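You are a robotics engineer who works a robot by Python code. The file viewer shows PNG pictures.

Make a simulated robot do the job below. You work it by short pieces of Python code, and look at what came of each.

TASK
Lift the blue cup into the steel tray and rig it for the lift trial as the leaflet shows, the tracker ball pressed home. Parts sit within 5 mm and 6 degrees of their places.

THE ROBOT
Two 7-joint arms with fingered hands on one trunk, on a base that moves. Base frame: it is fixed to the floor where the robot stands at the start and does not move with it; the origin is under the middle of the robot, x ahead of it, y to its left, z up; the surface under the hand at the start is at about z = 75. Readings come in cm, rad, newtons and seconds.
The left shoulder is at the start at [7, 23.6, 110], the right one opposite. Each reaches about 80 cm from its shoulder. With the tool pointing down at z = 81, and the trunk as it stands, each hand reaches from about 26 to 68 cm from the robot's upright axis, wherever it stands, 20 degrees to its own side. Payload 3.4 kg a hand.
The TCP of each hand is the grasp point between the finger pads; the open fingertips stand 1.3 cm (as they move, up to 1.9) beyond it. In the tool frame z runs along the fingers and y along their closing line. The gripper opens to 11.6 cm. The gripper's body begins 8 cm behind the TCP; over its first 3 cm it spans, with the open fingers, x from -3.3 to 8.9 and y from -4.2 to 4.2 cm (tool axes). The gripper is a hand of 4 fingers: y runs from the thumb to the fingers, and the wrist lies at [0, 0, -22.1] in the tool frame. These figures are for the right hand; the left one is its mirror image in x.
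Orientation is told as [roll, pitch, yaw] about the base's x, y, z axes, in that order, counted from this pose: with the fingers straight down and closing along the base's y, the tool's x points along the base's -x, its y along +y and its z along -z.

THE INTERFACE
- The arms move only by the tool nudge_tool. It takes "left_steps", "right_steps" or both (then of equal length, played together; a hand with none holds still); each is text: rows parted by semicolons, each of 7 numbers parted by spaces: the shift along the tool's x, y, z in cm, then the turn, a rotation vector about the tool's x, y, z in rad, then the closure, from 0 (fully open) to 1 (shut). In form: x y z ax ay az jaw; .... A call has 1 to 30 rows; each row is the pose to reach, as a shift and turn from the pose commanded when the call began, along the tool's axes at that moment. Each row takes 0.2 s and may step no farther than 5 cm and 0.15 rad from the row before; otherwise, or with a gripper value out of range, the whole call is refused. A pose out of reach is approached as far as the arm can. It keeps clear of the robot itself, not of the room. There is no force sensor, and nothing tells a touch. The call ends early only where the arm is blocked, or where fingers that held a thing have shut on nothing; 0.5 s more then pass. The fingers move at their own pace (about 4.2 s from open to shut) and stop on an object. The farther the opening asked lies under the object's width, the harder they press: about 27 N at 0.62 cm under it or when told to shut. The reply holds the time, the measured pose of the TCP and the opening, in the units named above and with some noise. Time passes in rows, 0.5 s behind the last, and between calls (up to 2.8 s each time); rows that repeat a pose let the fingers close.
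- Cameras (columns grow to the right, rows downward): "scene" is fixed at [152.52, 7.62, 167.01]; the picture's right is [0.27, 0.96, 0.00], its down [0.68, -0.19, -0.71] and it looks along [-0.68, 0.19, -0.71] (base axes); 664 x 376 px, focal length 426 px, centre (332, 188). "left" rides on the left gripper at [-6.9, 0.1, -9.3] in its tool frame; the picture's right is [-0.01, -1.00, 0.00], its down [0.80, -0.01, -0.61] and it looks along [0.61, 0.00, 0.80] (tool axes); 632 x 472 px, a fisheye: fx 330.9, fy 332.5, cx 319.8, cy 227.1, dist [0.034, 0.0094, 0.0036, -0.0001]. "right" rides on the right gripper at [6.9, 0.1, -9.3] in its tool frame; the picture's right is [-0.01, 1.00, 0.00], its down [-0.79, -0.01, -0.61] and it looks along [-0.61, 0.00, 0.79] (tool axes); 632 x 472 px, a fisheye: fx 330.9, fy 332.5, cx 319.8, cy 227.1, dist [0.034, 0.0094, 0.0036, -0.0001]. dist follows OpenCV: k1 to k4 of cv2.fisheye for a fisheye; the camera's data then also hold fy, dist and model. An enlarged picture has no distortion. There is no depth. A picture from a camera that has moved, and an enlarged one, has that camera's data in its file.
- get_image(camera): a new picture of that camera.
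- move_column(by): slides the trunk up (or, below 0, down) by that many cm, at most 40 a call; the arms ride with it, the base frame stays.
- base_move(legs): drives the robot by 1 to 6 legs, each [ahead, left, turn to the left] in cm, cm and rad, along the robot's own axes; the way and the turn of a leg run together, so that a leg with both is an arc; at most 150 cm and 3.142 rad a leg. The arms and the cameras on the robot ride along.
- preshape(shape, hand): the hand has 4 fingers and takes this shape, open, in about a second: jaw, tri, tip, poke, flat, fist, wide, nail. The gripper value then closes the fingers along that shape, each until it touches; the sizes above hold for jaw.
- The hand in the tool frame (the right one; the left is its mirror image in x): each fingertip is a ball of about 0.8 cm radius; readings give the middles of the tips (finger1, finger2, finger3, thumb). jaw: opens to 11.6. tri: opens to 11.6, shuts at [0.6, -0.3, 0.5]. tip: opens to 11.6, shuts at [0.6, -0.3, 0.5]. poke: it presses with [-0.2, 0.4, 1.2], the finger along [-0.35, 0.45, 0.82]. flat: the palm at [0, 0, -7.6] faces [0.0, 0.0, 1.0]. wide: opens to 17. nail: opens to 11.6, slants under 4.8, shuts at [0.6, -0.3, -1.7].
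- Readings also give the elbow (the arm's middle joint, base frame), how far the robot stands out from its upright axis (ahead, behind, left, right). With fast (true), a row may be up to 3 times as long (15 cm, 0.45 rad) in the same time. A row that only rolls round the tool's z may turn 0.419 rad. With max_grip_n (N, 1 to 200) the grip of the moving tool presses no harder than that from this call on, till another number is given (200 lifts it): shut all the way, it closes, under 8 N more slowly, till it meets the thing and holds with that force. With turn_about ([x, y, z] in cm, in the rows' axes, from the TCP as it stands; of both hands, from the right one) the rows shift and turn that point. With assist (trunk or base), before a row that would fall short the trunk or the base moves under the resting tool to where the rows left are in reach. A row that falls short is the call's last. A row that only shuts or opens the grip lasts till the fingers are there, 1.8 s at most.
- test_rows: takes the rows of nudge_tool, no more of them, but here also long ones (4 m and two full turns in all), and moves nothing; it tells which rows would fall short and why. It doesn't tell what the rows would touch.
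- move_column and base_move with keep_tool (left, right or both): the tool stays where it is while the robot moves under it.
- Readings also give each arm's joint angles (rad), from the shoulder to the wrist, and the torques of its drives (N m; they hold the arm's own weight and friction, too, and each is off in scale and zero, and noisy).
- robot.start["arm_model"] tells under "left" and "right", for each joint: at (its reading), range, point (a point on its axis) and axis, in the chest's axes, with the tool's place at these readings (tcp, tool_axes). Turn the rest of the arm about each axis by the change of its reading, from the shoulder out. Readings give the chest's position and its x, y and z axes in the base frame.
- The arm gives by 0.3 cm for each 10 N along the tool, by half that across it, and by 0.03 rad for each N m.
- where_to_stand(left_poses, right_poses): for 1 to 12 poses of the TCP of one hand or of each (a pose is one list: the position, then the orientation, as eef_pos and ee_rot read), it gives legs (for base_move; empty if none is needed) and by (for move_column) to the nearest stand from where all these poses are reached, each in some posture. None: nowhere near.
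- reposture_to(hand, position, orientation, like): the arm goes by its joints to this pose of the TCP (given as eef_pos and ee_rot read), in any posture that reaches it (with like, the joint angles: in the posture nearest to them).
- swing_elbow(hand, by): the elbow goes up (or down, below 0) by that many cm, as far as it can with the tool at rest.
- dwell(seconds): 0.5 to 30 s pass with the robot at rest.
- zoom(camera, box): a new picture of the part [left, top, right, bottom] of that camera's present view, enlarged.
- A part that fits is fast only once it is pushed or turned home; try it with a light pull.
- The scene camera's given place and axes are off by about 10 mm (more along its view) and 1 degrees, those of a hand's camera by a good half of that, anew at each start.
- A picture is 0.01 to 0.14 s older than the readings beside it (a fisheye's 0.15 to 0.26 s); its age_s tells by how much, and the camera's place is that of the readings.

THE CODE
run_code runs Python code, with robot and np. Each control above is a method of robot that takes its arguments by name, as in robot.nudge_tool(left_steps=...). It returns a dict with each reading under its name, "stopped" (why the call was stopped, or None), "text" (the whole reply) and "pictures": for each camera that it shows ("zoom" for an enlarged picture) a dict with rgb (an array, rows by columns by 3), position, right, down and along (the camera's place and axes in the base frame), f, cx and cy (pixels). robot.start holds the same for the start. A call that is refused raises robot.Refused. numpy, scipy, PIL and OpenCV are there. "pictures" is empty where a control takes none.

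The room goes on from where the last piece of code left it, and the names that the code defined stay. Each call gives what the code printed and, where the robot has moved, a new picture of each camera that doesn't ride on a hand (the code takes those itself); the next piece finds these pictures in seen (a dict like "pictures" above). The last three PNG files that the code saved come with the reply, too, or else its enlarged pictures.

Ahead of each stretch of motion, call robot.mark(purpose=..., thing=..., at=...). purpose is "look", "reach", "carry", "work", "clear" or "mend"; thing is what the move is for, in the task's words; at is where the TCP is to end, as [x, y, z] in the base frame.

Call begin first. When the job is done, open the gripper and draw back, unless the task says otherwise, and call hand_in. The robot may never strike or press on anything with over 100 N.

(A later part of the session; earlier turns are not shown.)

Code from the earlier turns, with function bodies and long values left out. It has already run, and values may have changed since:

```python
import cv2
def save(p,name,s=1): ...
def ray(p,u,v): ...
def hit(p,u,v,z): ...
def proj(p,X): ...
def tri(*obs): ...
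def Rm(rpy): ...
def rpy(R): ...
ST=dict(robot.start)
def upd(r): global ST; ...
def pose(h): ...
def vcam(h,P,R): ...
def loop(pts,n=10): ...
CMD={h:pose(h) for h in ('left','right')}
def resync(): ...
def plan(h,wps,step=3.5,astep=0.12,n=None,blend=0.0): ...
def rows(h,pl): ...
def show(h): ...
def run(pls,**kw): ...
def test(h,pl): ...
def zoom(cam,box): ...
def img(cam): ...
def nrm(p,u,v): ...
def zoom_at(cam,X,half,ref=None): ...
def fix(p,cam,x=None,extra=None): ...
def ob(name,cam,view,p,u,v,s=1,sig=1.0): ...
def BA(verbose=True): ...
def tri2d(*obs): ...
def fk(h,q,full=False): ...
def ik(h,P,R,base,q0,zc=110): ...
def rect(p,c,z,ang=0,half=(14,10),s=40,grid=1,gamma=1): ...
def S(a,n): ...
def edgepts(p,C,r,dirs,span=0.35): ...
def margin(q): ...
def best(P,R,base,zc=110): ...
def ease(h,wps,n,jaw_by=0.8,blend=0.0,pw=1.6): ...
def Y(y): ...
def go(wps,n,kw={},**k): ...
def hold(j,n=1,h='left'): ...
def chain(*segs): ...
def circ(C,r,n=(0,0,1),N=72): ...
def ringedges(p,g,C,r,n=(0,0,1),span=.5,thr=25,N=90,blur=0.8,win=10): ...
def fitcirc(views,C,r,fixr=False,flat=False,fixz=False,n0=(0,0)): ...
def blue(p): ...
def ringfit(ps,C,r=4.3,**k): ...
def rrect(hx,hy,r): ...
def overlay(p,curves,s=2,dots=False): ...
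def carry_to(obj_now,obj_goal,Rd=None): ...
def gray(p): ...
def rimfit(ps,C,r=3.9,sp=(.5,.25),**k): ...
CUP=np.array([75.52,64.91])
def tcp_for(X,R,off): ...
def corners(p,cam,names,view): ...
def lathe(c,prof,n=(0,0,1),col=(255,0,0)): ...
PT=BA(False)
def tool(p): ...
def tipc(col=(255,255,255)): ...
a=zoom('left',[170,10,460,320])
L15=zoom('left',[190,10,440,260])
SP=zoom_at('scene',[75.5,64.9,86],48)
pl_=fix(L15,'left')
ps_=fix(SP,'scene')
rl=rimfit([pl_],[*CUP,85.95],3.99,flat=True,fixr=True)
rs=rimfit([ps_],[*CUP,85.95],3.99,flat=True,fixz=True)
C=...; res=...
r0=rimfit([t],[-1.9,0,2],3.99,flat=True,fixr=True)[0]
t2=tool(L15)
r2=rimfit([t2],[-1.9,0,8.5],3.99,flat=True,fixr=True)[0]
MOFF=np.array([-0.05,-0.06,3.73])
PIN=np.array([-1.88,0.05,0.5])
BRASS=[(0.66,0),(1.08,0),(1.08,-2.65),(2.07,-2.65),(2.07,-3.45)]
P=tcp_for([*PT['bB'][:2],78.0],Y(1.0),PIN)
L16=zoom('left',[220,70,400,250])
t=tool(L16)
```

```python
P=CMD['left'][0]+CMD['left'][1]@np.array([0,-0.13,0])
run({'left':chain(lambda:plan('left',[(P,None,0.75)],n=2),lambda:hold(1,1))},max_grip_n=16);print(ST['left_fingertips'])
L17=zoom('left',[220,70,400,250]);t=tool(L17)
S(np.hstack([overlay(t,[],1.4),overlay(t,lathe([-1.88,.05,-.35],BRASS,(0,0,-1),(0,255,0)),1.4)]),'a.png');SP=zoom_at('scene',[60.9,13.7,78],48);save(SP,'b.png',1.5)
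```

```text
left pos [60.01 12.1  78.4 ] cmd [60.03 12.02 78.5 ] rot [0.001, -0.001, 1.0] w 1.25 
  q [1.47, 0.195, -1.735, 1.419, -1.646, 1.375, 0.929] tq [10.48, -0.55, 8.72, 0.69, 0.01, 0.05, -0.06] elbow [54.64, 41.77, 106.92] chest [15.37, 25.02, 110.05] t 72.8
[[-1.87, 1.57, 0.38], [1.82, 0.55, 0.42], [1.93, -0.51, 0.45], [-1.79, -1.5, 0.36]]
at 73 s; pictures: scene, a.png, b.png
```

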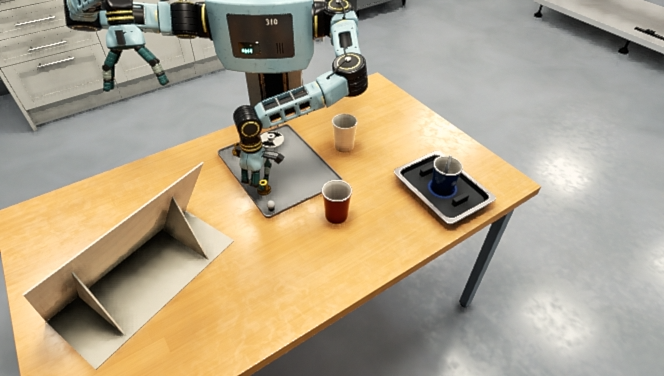

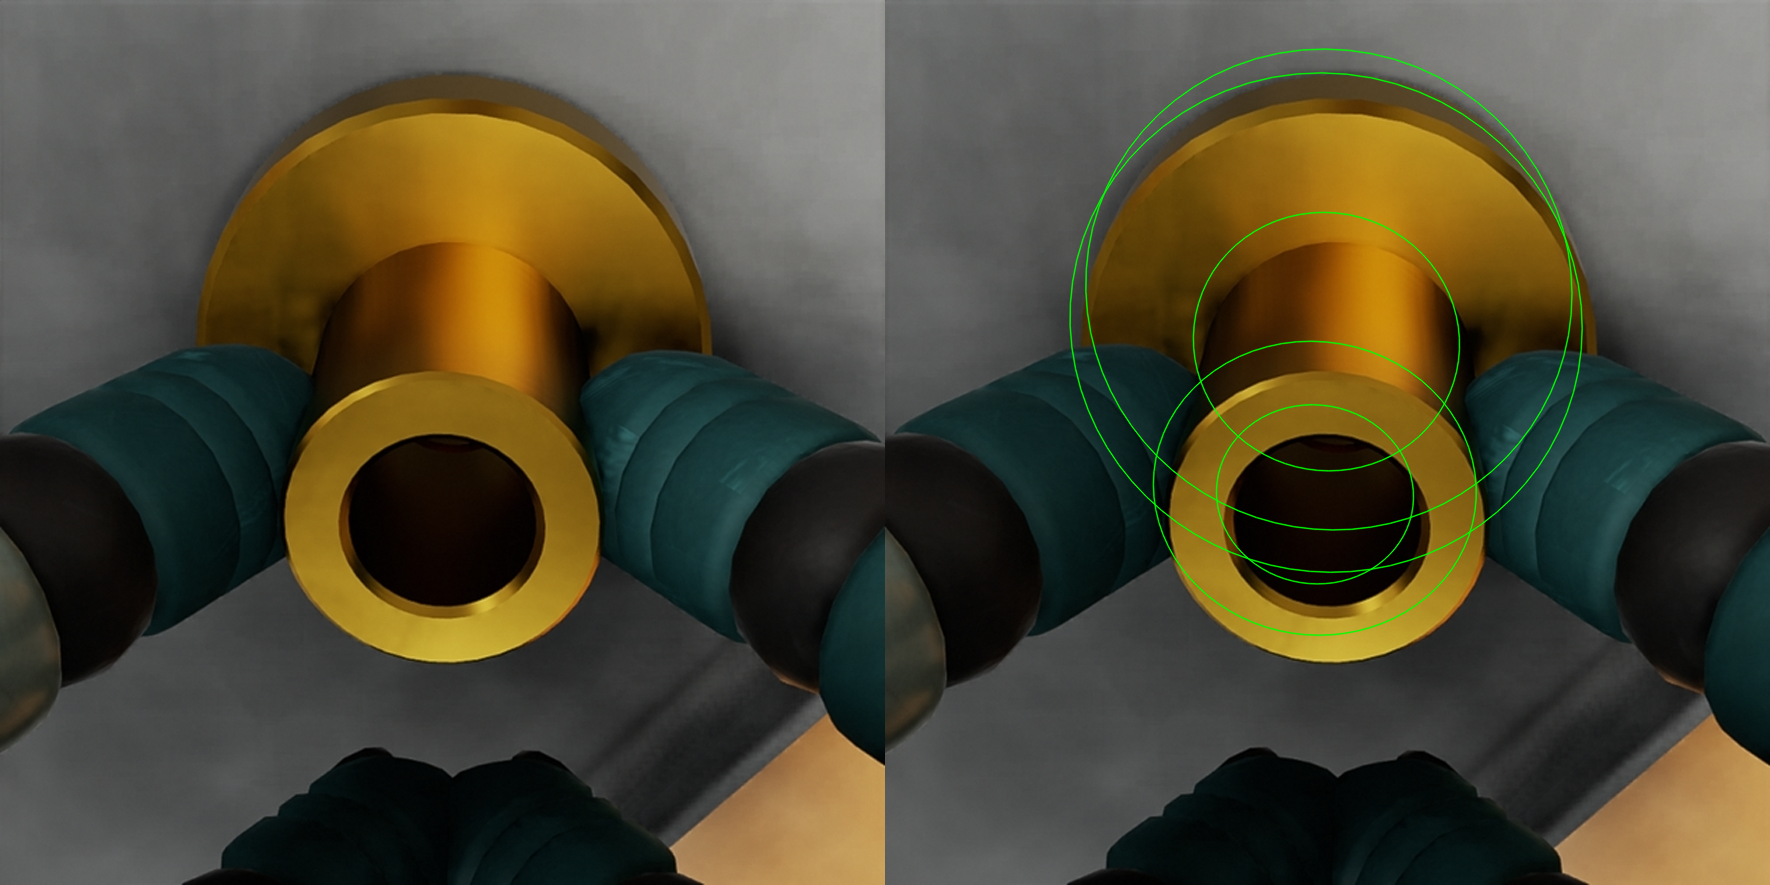

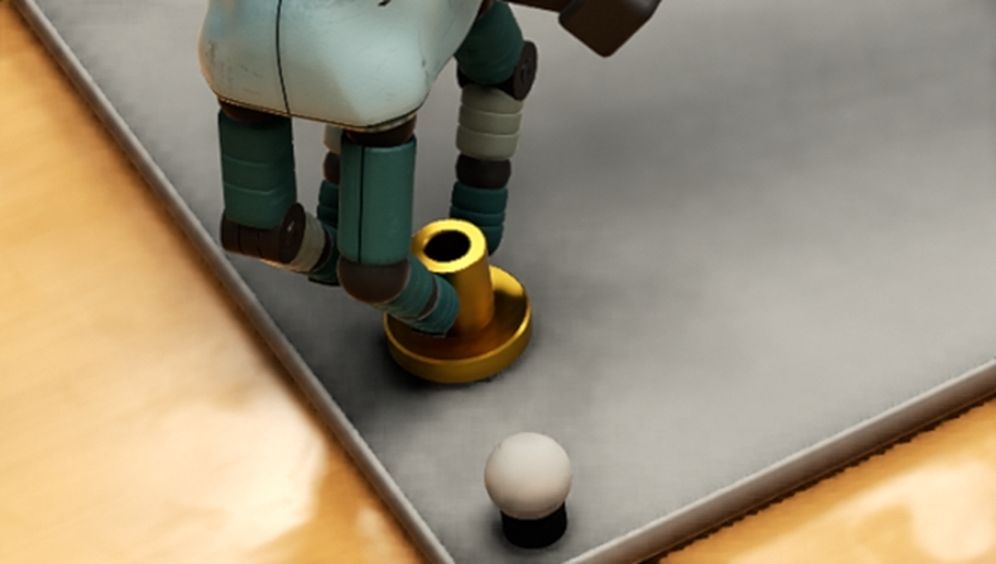

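```python
from scipy.optimize import minimize
from scipy.ndimage import map_coordinates
def arcs(x,model,N=80):
    """x: top centre and slope of the downward axis, tool frame. model: (r, depth, half span about the camera side)"""
    n=np.array([x[3],x[4],1.]);n/=np.linalg.norm(n);a=np.array([-1.,0,0]);a-=n*(a@n);a/=np.linalg.norm(a);b=np.cross(n,a);out=[]
    for r,d,sp in model:
        t=np.linspace(-sp,sp,N);out.append(x[:3]+n*d+r*(np.cos(t)[:,None]*a+np.sin(t)[:,None]*b))
    return out
def gmag(p,s):
    a=cv2.GaussianBlur(p['rgb'].astype(np.float32),(0,0),s);g=np.sqrt((cv2.Sobel(a,-1,1,0)**2+cv2.Sobel(a,-1,0,1)**2).sum(2))*s;return np.sqrt(g+5)
def fitpose(t,x0,mk,free,scales=(4,2,1.2)):
    x=np.array(x0,float)
    for s in scales:
        g=gmag(t,s)
        def f(v):
            y=x.copy();y[free]=v;uv=proj(t,np.concatenate(arcs(y,mk(y))))-.5
            return -map_coordinates(g,[uv[:,1],uv[:,0]],order=1).mean()
        for rep in range(2):
            v=x[free];r=minimize(f,v,method='Nelder-Mead',options=dict(initial_simplex=np.vstack([v,v+np.eye(len(v))*.008*s]),xatol=1e-4,fatol=1e-4,maxiter=3000));x[free]=r.x
    return x,-r.fun
def drawarcs(t,x,model,s=1.4): return overlay(t,[(A,(0,255,255)) for A in arcs(x,model)],s,dots=True)
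np.set_printoptions(precision=3)
mkB=lambda y:[(y[5],0,3.1),(y[6],0.03,3.1),(y[7],2.62,1.45),(y[8],2.62,1.0)]
t=tool(L16);xb,sc=fitpose(t,[-1.87,-0.07,-.37,0,0,.70,1.07,1.98,1.08],mkB,[0,1,5,6,7,8],(2,1.2));print(xb,sc)
x1,sc=fitpose(t,xb,mkB,[0,1,2,3,4],(2,1.2));print(x1,sc)
t2=tool(L17);x2,sc=fitpose(t2,xb+np.r_[.22,0,0,0,0,0,0,0,0],mkB,[0,1,2,3,4]);print(x2,sc)
S(np.hstack([drawarcs(t,x1,mkB(x1)),drawarcs(t2,x2,mkB(x2))]),'a.png')
```

```text
[-1.853 -0.061 -0.37   0.     0.     0.696  1.099  2.013  1.084] 14.56987476348877
[-1.853 -0.06  -0.368  0.    -0.001  0.696  1.099  2.013  1.084] 14.58885383605957
[-1.669 -0.029 -0.396 -0.005 -0.007  0.696  1.099  2.013  1.084] 13.548578262329102
at 73 s; pictures: a.png
```

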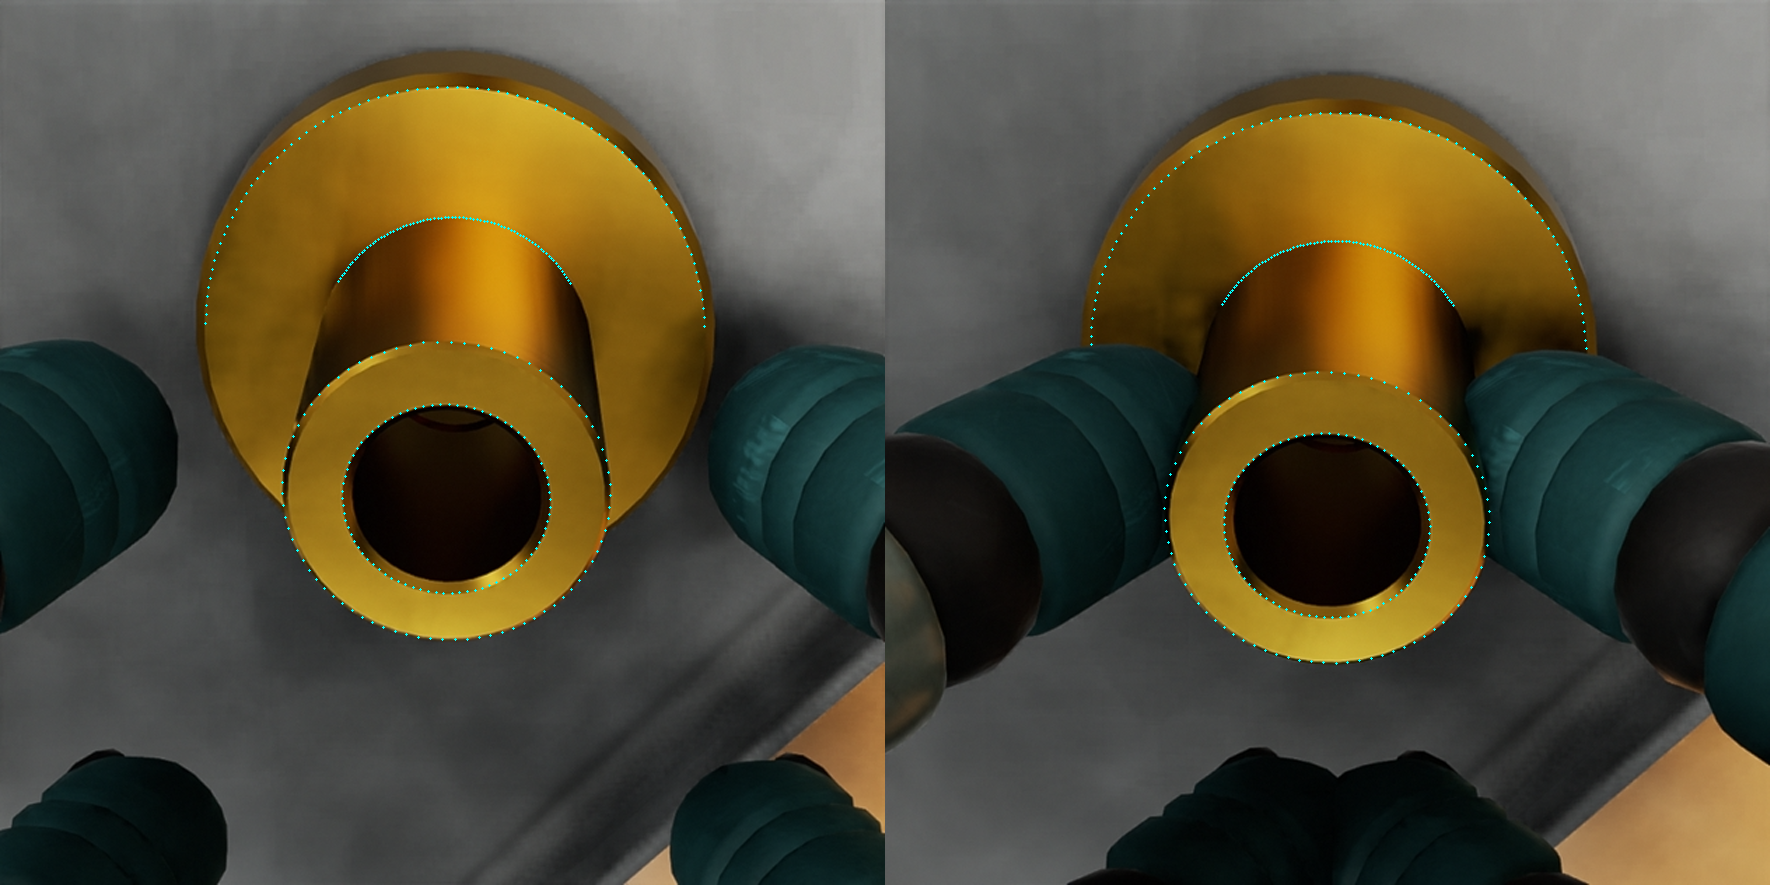

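```python
def brassfit(x0):
    z=zoom('left',[220,70,400,250]);t=tool(z);x,sc=fitpose(t,x0,mkB,[0,1,2,3,4]);print('weight',x[:5],sc);return x,t
def cup_in_tool(box=[150,0,480,330]):
    z=zoom('left',box);t=tool(z);P,R=pose('left');C=R.T@(np.r_[CUP,85.97]-P);up=R.T@np.array([0,0,1.])
    n0=(up[0]/up[2],up[1]/up[2]);n=(*n0,1);r=3.99
    for sp in (.5,.25):
        res=fitcirc([(t,ringedges(t,t['rgb'][...,2],C,r,n,sp,thr=30))],C,r,flat=True,fixr=True,n0=n0);C=res[0]
    print('rim',res[0],res[3:]);return C,C+R.T@MOFF,t
MT=np.r_[CUP,85.97]+MOFF
P0=CMD['left'][0]
robot.mark(purpose='carry',thing='first brass weight',at=list(tcp_for(MT+[0,0,1],Y(1.0),[-1.68,-0.04,3.05])))
go([(P0+[0,0,4],None,1)],4)
x3,t=brassfit(x2)
if np.abs(x3[:3]-x2[:3]).max()<0.12:
    P=tcp_for(MT+[0,0,1.0],Y(1.0),x3[:3]+3.45*np.r_[x3[3:5],1])
    go([(P0+[0,4,15],None,1),([66,38,P[2]+2.5],None,1),(P+[-0.5,-1.5,2.5],None,1),(P,None,1)],20,blend=1.0)
    x4,t=brassfit(x3);C,M,tc=cup_in_tool();print('mast',M,'bore',x4[:3]+3.45*np.r_[x4[3:5],1])
    S(np.hstack([drawarcs(t,x4,mkB(x4)),overlay(tc,[(circ(C,3.99),(0,255,0)),(circ(M,.31),(255,0,0))],1.4)]),'a.png');SP=zoom_at('scene',[75.5,64.9,89],48);save(SP,'b.png',2)
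else: S(drawarcs(t,x3,mkB(x3)),'a.png')
```

```text
left pos [59.98 11.93 82.46] cmd [60.03  12.023 82.5  ] rot [0.001, -0.001, 1.0] w 1.29 
  q [1.531, 0.208, -1.686, 1.454, -1.597, 1.443, 0.939] tq [11.03, -0.71, 9.42, 0.34, 0.1, 0.18, -0.13] elbow [54.89, 42.01, 108.58] chest [15.38, 25.02, 110.05] t 74.1
weight [-1.67  -0.023 -0.391 -0.011 -0.021] 12.86553955078125
left pos [74.37 63.55 93.93] cmd [74.465 63.466 93.759] rot [0.001, -0.002, 0.999] w 1.25 
  q [1.712, 1.286, -1.557, 1.279, -1.578, 1.724, -0.319] tq [8.35, -1.17, 9.0, 0.79, 0.03, 0.11, -0.02] elbow [44.34, 68.09, 111.36] chest [15.27, 25.19, 110.01] t 79.4
weight [-1.596 -0.086 -0.302 -0.027 -0.004] 14.114278793334961
rim [-1.654 -0.176  7.962] (0.002836325943152307, [61])
mast [-1.584 -0.163  4.232] bore [-1.69  -0.099  3.148]
at 79 s; pictures: scene, a.png, b.png
```

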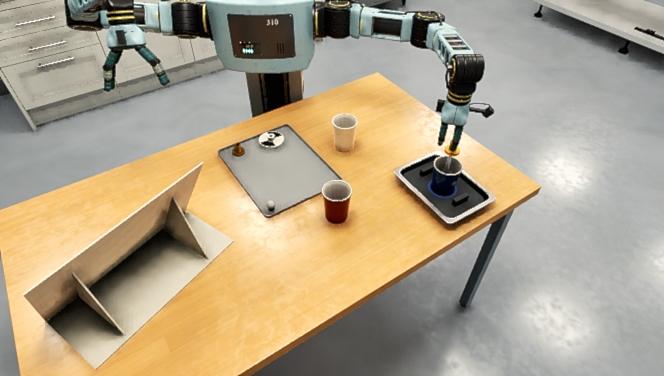

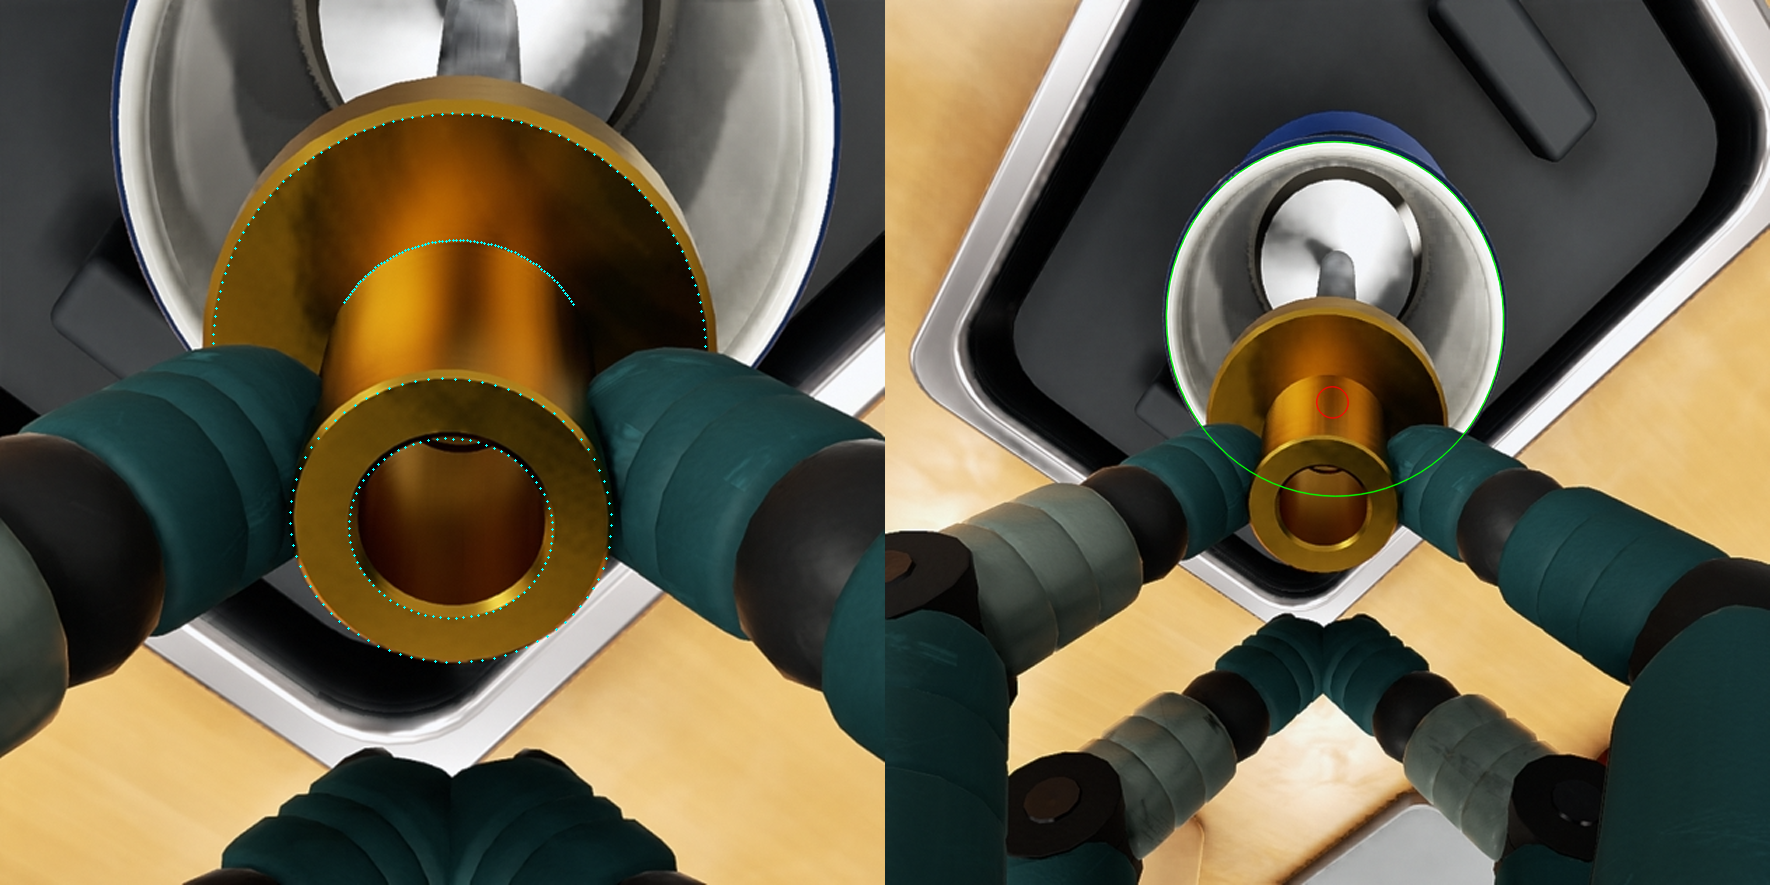

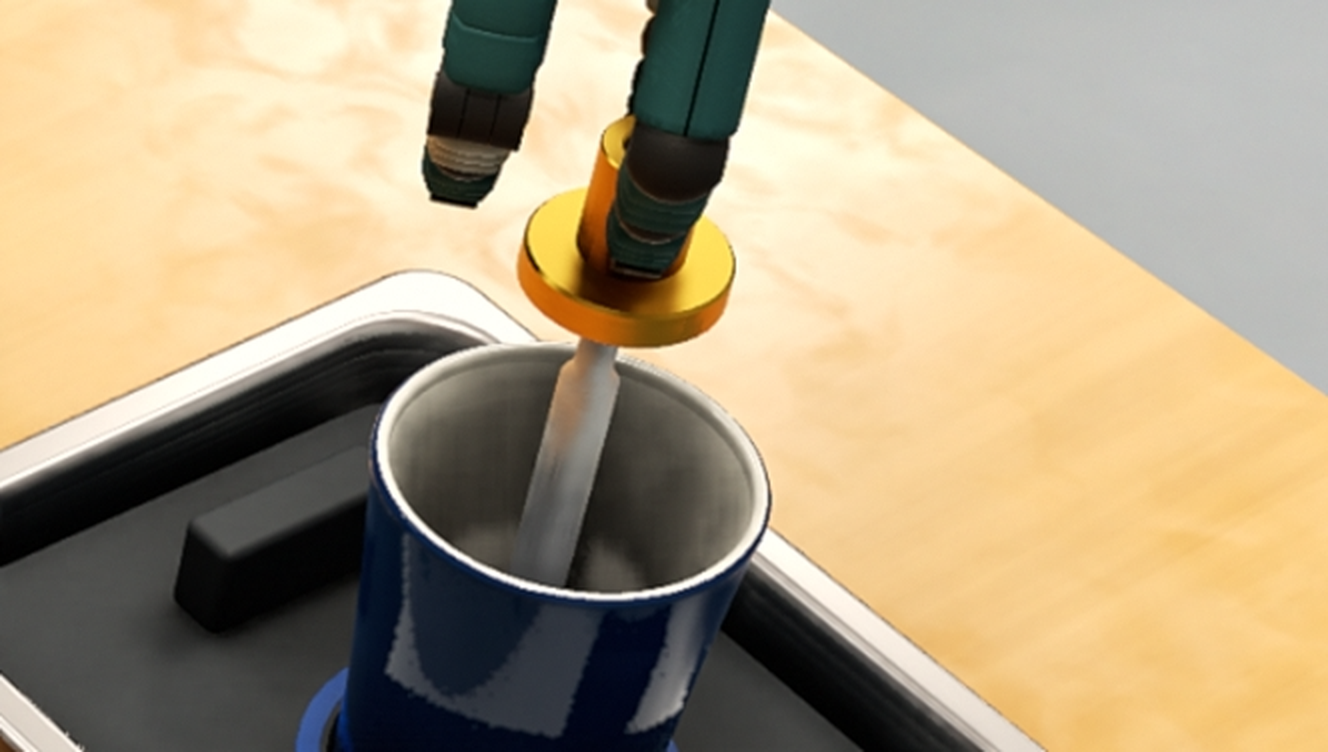

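```python
ps_=fix(SP,'scene');rs=rimfit([ps_],[*CUP,85.95],3.99,flat=True,fixz=True)[0]
print('scene: flange - mast (tool axes)',Y(1.0).T@((hit(ps_,518/2,248/2,85.95+5.3)+hit(ps_,735/2,272/2,85.95+5.3))/2-rs-MOFF))
def tmove(d): return CMD['left'][0]+CMD['left'][1]@np.array(d,float)
robot.mark(purpose='carry',thing='first brass weight',at=list(tmove([0.1,-0.06,6.2])))
go([(tmove([0.1,-0.06,0.6]),None,1),(tmove([0.1,-0.06,1.95]),None,1)],5)
x5,t=brassfit(x3+np.r_[0,-.06,0,0,.01,0,0,0,0]);C,M,tc=cup_in_tool();print('mast',M,'bore',x5[:3]+3.45*np.r_[x5[3:5],1])
S(np.hstack([drawarcs(t,x5,mkB(x5)),overlay(tc,[(circ(C,3.99),(0,255,0)),(circ(M,.31),(255,0,0))],1.4)]),'a.png');SP=zoom_at('scene',[75.5,64.9,89],48);save(SP,'b.png',1.5)
```

```text
scene: flange - mast (tool axes) [-0.092  0.408 -1.57 ]
left pos [74.45 63.4  91.88] cmd [74.462 63.349 91.809] rot [0.001, -0.002, 0.999] w 1.25 
  q [1.672, 1.295, -1.567, 1.295, -1.573, 1.676, -0.312] tq [7.54, -0.76, 8.58, 0.58, 0.02, -0.09, -0.08] elbow [44.16, 68.31, 111.03] chest [15.26, 25.19, 110.01] t 80.7
weight [-1.597 -0.088 -0.306 -0.027 -0.003] 13.959185600280762
rim [-1.825 -0.152  6.219] (0.002459297751727263, [59])
mast [-1.755 -0.139  2.489] bore [-1.689 -0.099  3.144]
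at 81 s; pictures: scene, a.png, b.png
```

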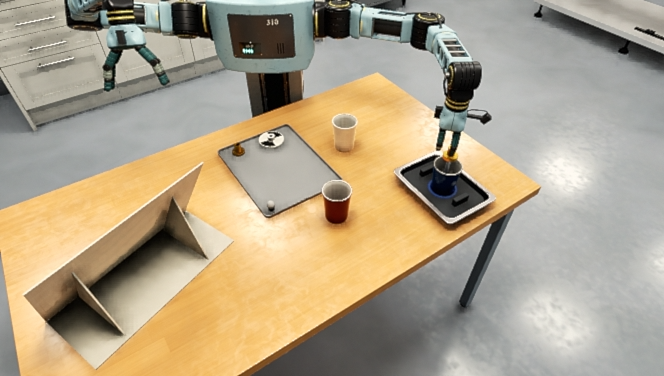

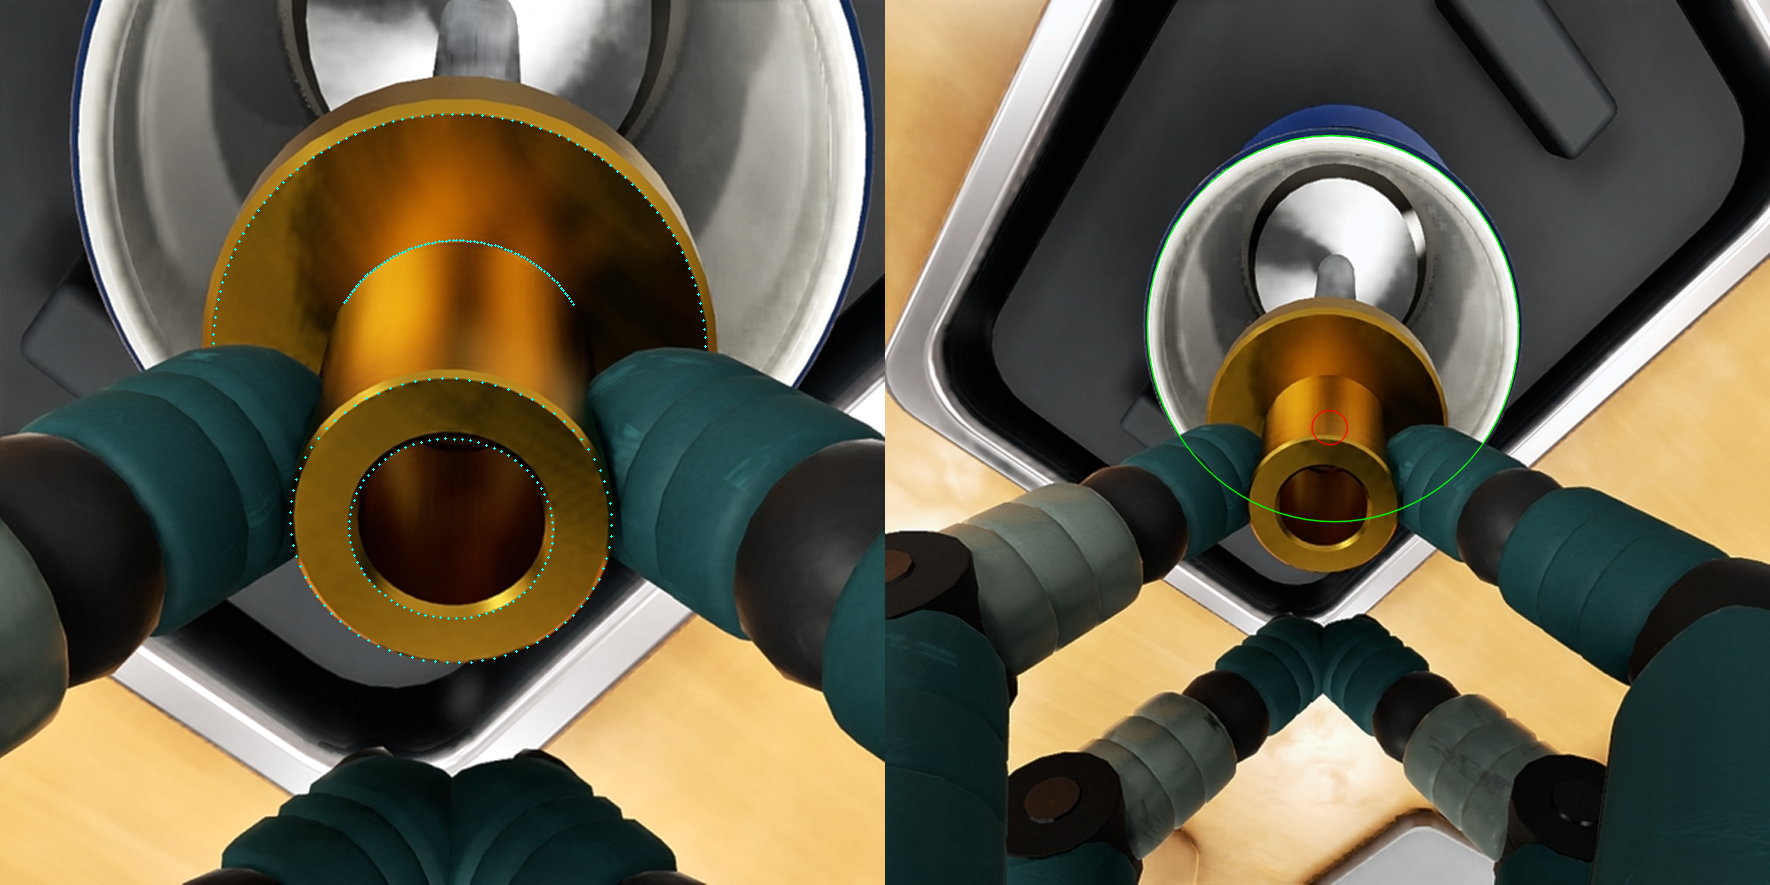

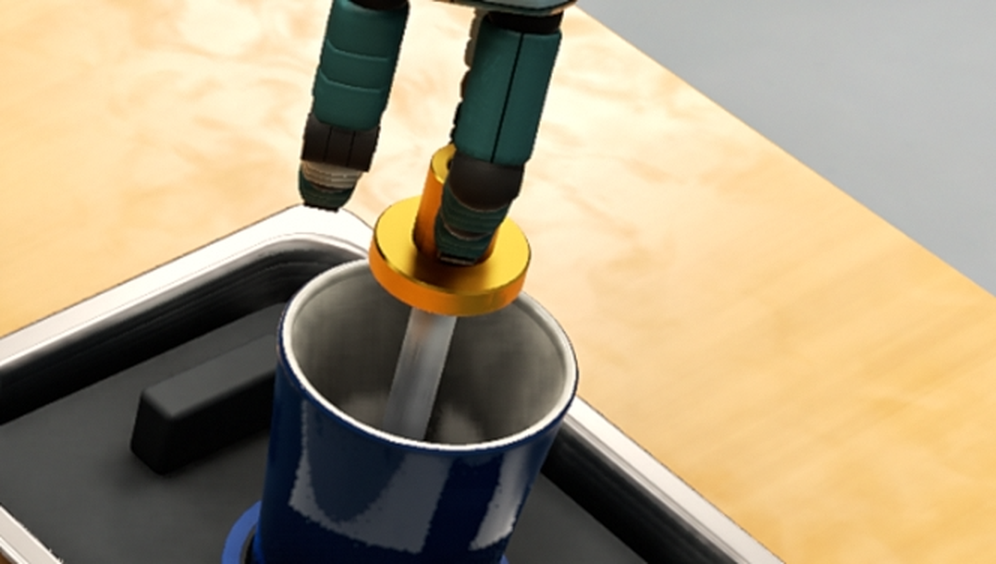

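```python
run({'left':plan('left',[(tmove([-0.05,-0.03,0.4]),None,1),(tmove([-0.05,-0.03,4.35]),None,1)],n=9)})
x6,t=brassfit(x5);C,M,tc=cup_in_tool();print('mast',M,'bore',x6[:3]+3.45*np.r_[x6[3:5],1])
S(np.hstack([drawarcs(t,x6,mkB(x6)),overlay(tc,[(circ(C,3.99),(0,255,0)),(circ(M,.31),(255,0,0))],1.4)]),'a.png');SP=zoom_at('scene',[75.5,64.9,87],48);save(SP,'b.png',1.5)
```

```text
left pos [74.42 63.52 87.65] cmd [74.514 63.375 87.459] rot [0.001, -0.002, 0.999] w 1.25 
  q [1.583, 1.302, -1.592, 1.304, -1.567, 1.562, -0.311] tq [7.61, -0.33, 8.81, 0.74, 0.03, -0.08, -0.04] elbow [44.0, 68.85, 110.07] chest [15.26, 25.19, 110.01] t 83.0
weight [-1.69  -0.094 -0.421  0.001 -0.001] 12.802505493164062
rim [-1.766 -0.136  1.716] (0.0036720483631222933, [60])
mast [-1.696 -0.123 -2.014] bore [-1.687 -0.095  3.029]
at 83 s; pictures: scene, a.png, b.png
```

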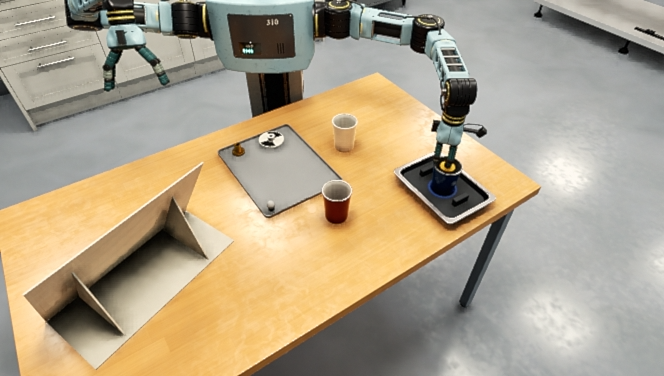

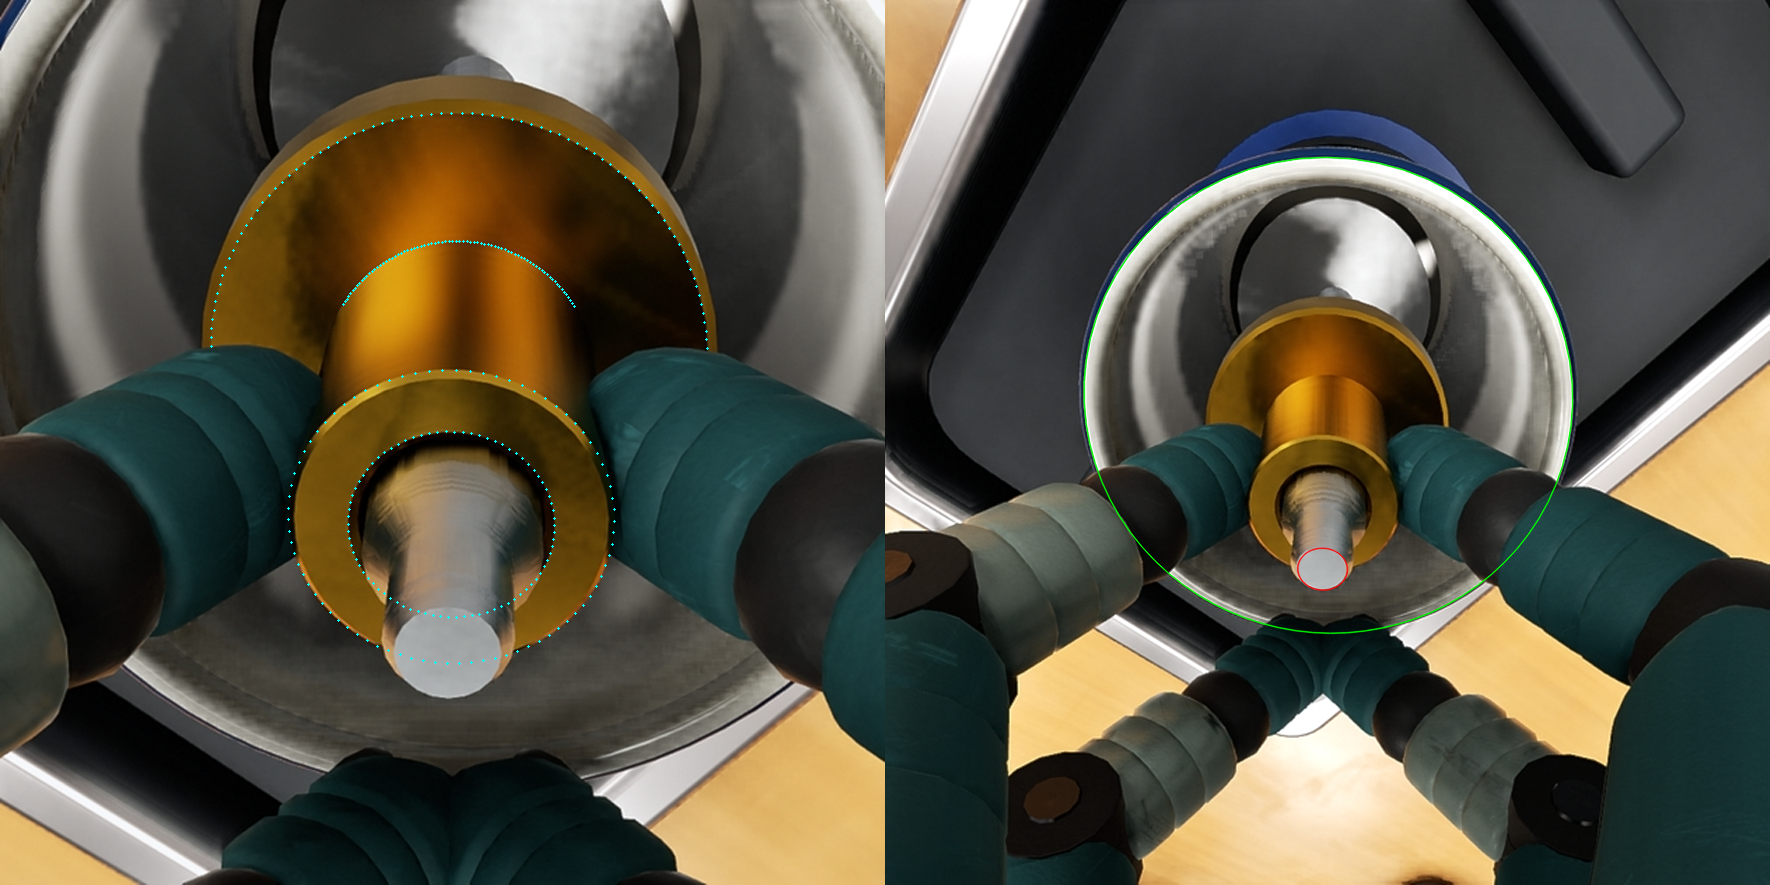

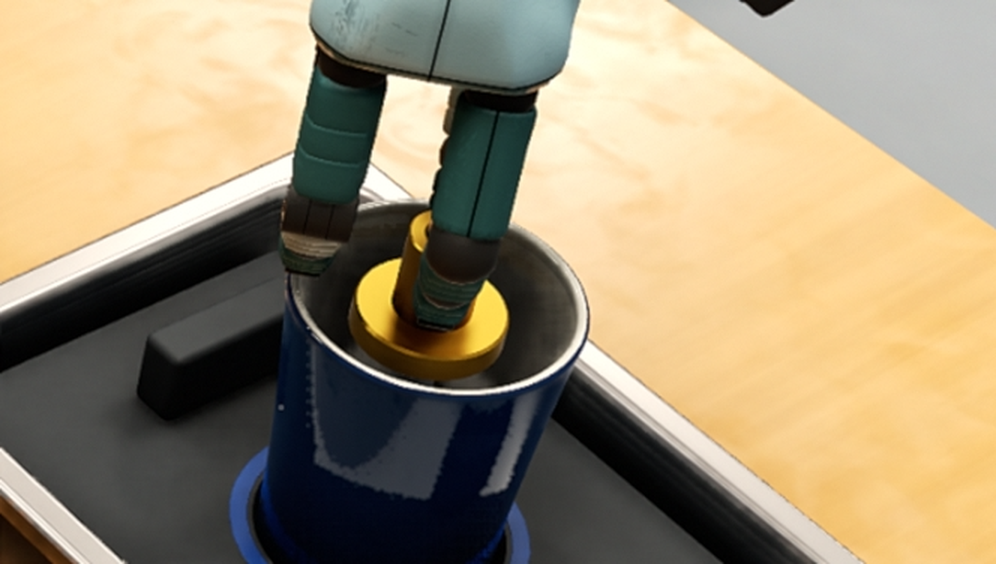

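```python
P=CMD['left'][0]
robot.mark(purpose='clear',thing='first brass weight',at=list(P+[0,0,7]))
run({'left':chain(lambda:hold(0.72,1),lambda:ease('left',[(P+[0,0,7],None,0.66)],6))})
C,M,tc=cup_in_tool([190,10,440,260]);SP=zoom_at('scene',[75.5,64.9,86],48)
S(np.hstack([overlay(tc,[],1.4),overlay(tc,[(circ(C,3.99),(0,255,0)),(circ(M,.31),(255,0,0))]+lathe(M+[0,0,13.25-3.45],BRASS,(0,0,-1),(0,255,255)),1.4)]),'a.png');save(SP,'b.png',1.5)
```

```text
left pos [74.38 63.28 94.39] cmd [74.514 63.375 94.459] rot [-0.001, -0.003, 0.999] w 3.89 
  q [1.695, 1.281, -1.513, 1.276, -1.59, 1.747, -0.318] tq [7.87, -1.71, 7.8, 0.37, 0.0, 0.1, -0.07] elbow [44.36, 68.2, 111.47] chest [15.24, 25.17, 110.01] t 85.6
rim [-1.873 -0.168  8.542] (0.001531948001652239, [90])
at 86 s; pictures: scene, a.png, b.png
```

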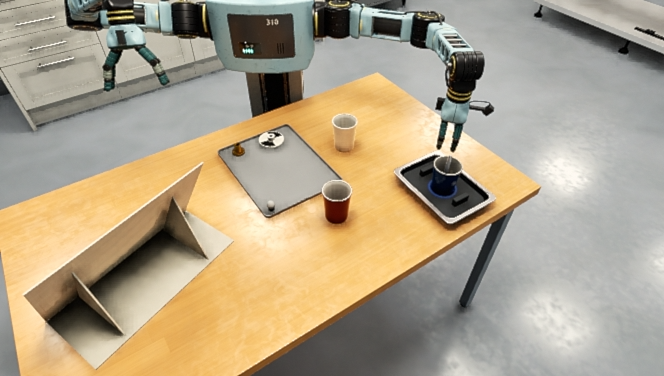

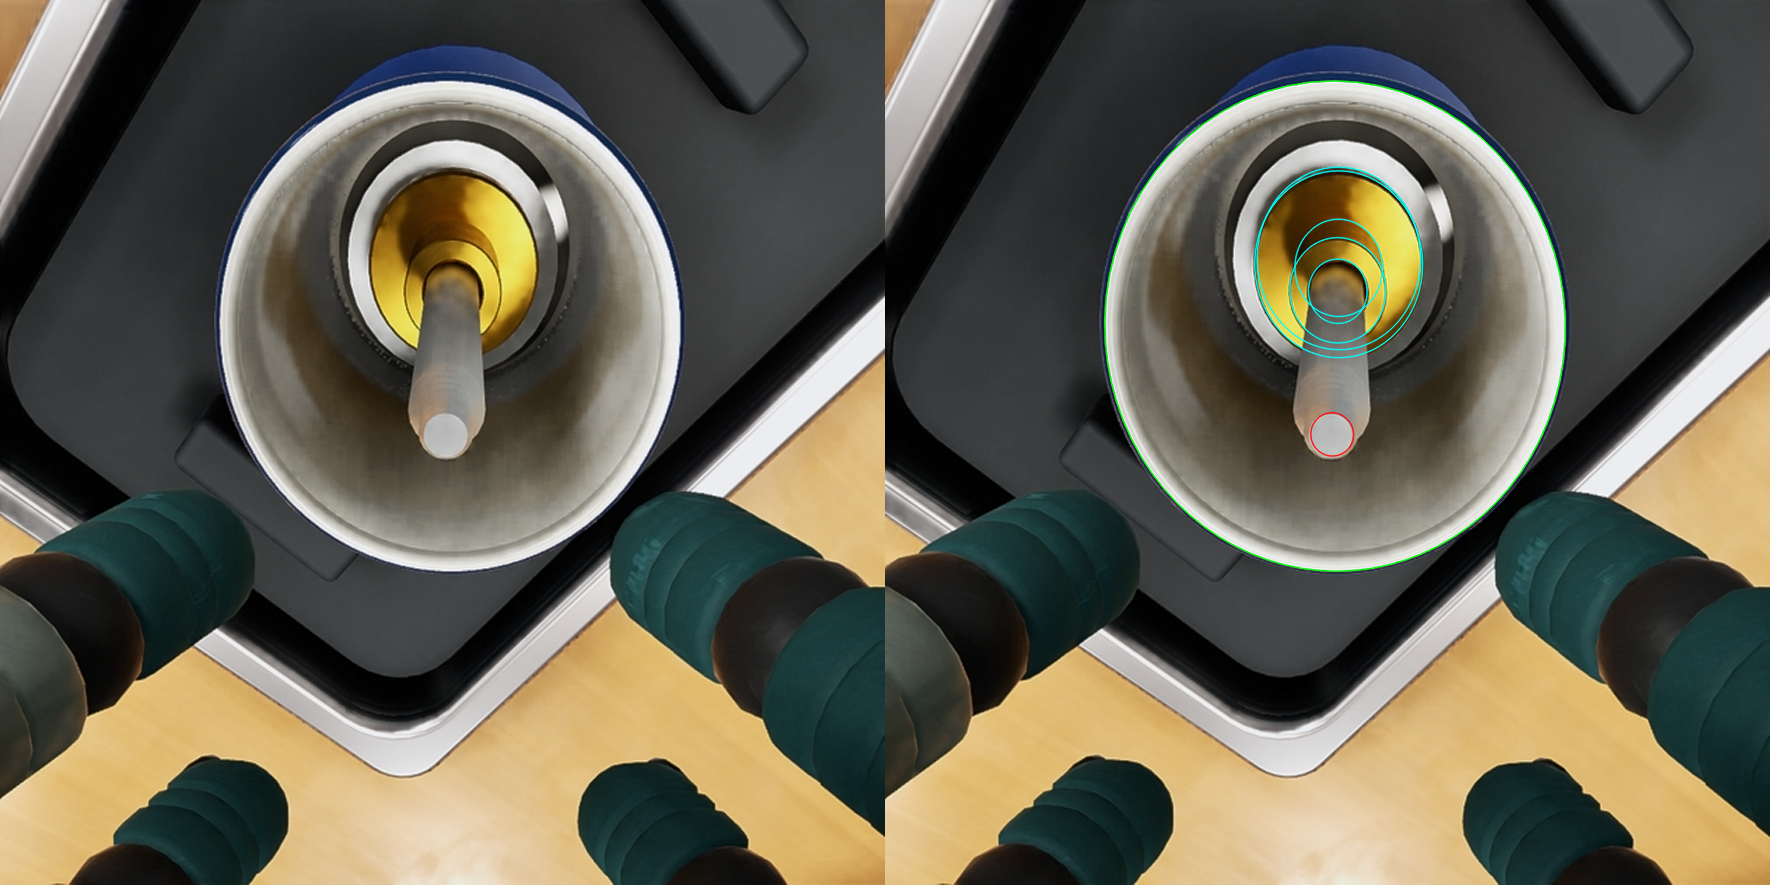

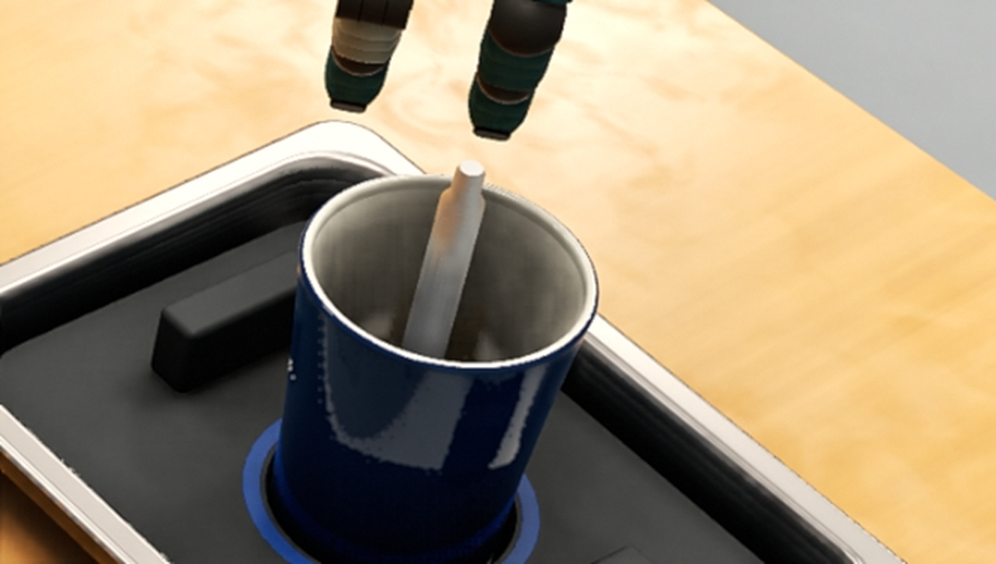

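```python
PIN=np.array([-1.88,0.0,0.5])
P=tcp_for([*PT['bA'][:2],78.0],Y(1.0),PIN)
pl=ease('left',[([52,26,91],None,.66),(P+[0,0,7],None,.66),(P,None,.66)],22,blend=1.0)
r=robot.test_rows(left_steps=rows('left',pl));print(r['text'])
if r['text'].startswith('every row'):
    robot.mark(purpose='reach',thing='second brass weight',at=list(P))
    run({'left':pl})
    x1,t=brassfit(xb);S(drawarcs(t,x1,mkB(x1)),'a.png')
```

```text
every row is in reach
left fingertips at the last pose, as now bent (base frame): [[39.0, 10.0, 77.9], [37.0, 6.8, 77.9], [41.5, 3.9, 77.9], [43.6, 7.0, 77.9]]
left pos [40.08  6.77 78.4 ] cmd [40.233  6.876 78.5  ] rot [0.002, -0.004, 0.999] w 3.89 
  q [1.494, -0.101, -1.801, 1.714, -1.682, 1.365, 1.525] tq [7.43, -1.04, 8.36, 0.76, 0.02, 0.0, -0.02] elbow [52.55, 33.81, 107.25] chest [15.3, 24.84, 109.86] t 90.5
weight [-1.949 -0.072 -0.288  0.002 -0.001] 13.625157356262207
at 91 s; pictures: scene, a.png
```

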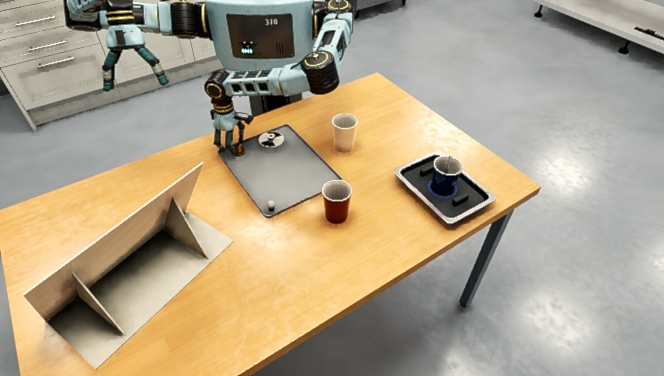

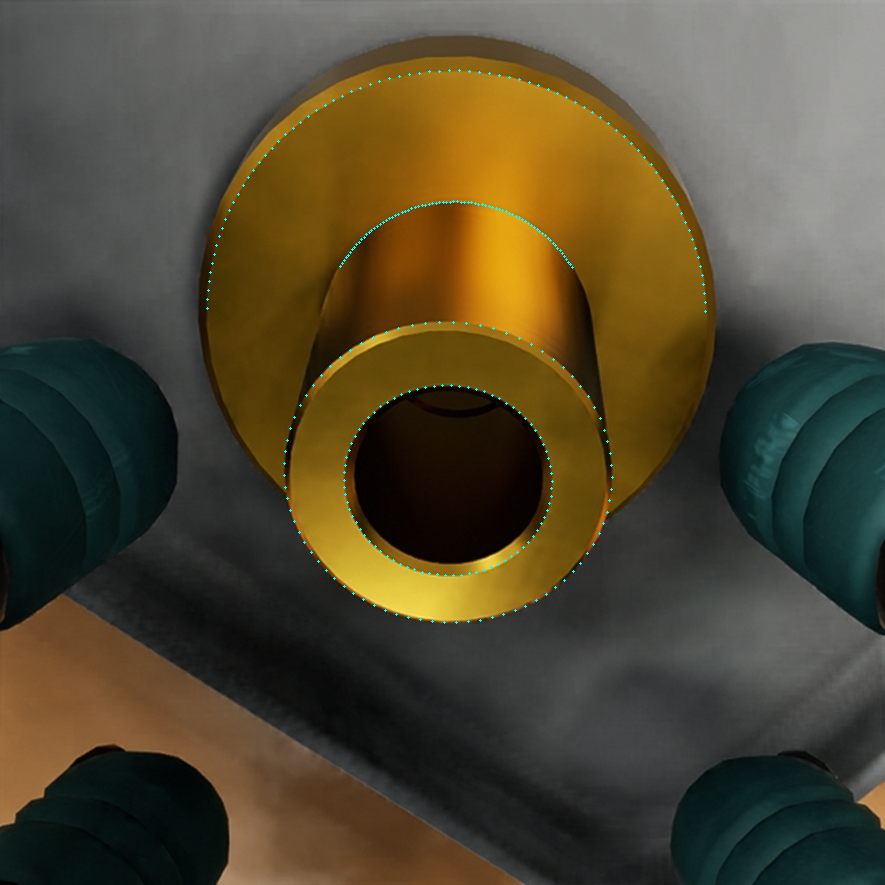

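```python
run({'left':hold(1,1)},max_grip_n=16);print(ST['left_fingertips'])
x3,t=brassfit(x1)
if abs(x3[0]+1.88)<0.25 and np.abs(x3[3:5]).max()<0.06 and ST['left_grip_width']<1.6:
    P0=CMD['left'][0];P=tcp_for(MT+[0,0,0.8],Y(1.0),x3[:3]+3.45*np.r_[x3[3:5],1])+[0.05,-0.08,0]
    robot.mark(purpose='carry',thing='second brass weight',at=list(P))
    run({'left':chain(lambda:plan('left',[(P0+[0,0,1.8],None,1)],n=2),lambda:ease('left',[(P0+[1,2,10],None,1),([57,35,P[2]+2.5],None,1),(P+[-0.8,-1.5,2.7],None,1),(P,None,1)],24,blend=1.0))})
    x4,t=brassfit(x3);C,M,tc=cup_in_tool();print('mast',M,'bore',x4[:3]+3.45*np.r_[x4[3:5],1])
    S(np.hstack([drawarcs(t,x4,mkB(x4)),overlay(tc,[(circ(C,3.99),(0,255,0)),(circ(M,.31),(255,0,0))],1.4)]),'a.png');SP=zoom_at('scene',[75.5,64.9,89],48);save(SP,'b.png',1.5)
else: S(drawarcs(t,x3,mkB(x3)),'a.png')
```

```text
left pos [40.13  6.96 78.34] cmd [40.233  6.876 78.5  ] rot [0.002, -0.002, 0.999] w 1.12 
  q [1.494, -0.096, -1.801, 1.723, -1.684, 1.363, 1.527] tq [8.2, -1.06, 8.78, 0.68, 0.07, 0.1, -0.06] elbow [52.43, 34.17, 107.16] chest [15.31, 24.84, 109.86] t 93.9
[[-1.87, 1.52, 0.38], [1.87, 0.44, 0.38], [1.88, -0.71, 0.43], [-1.9, -1.59, 0.41]]
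weight [-2.159 -0.087 -0.359 -0.    -0.002] 13.560005187988281
at 94 s; pictures: scene, a.png
```

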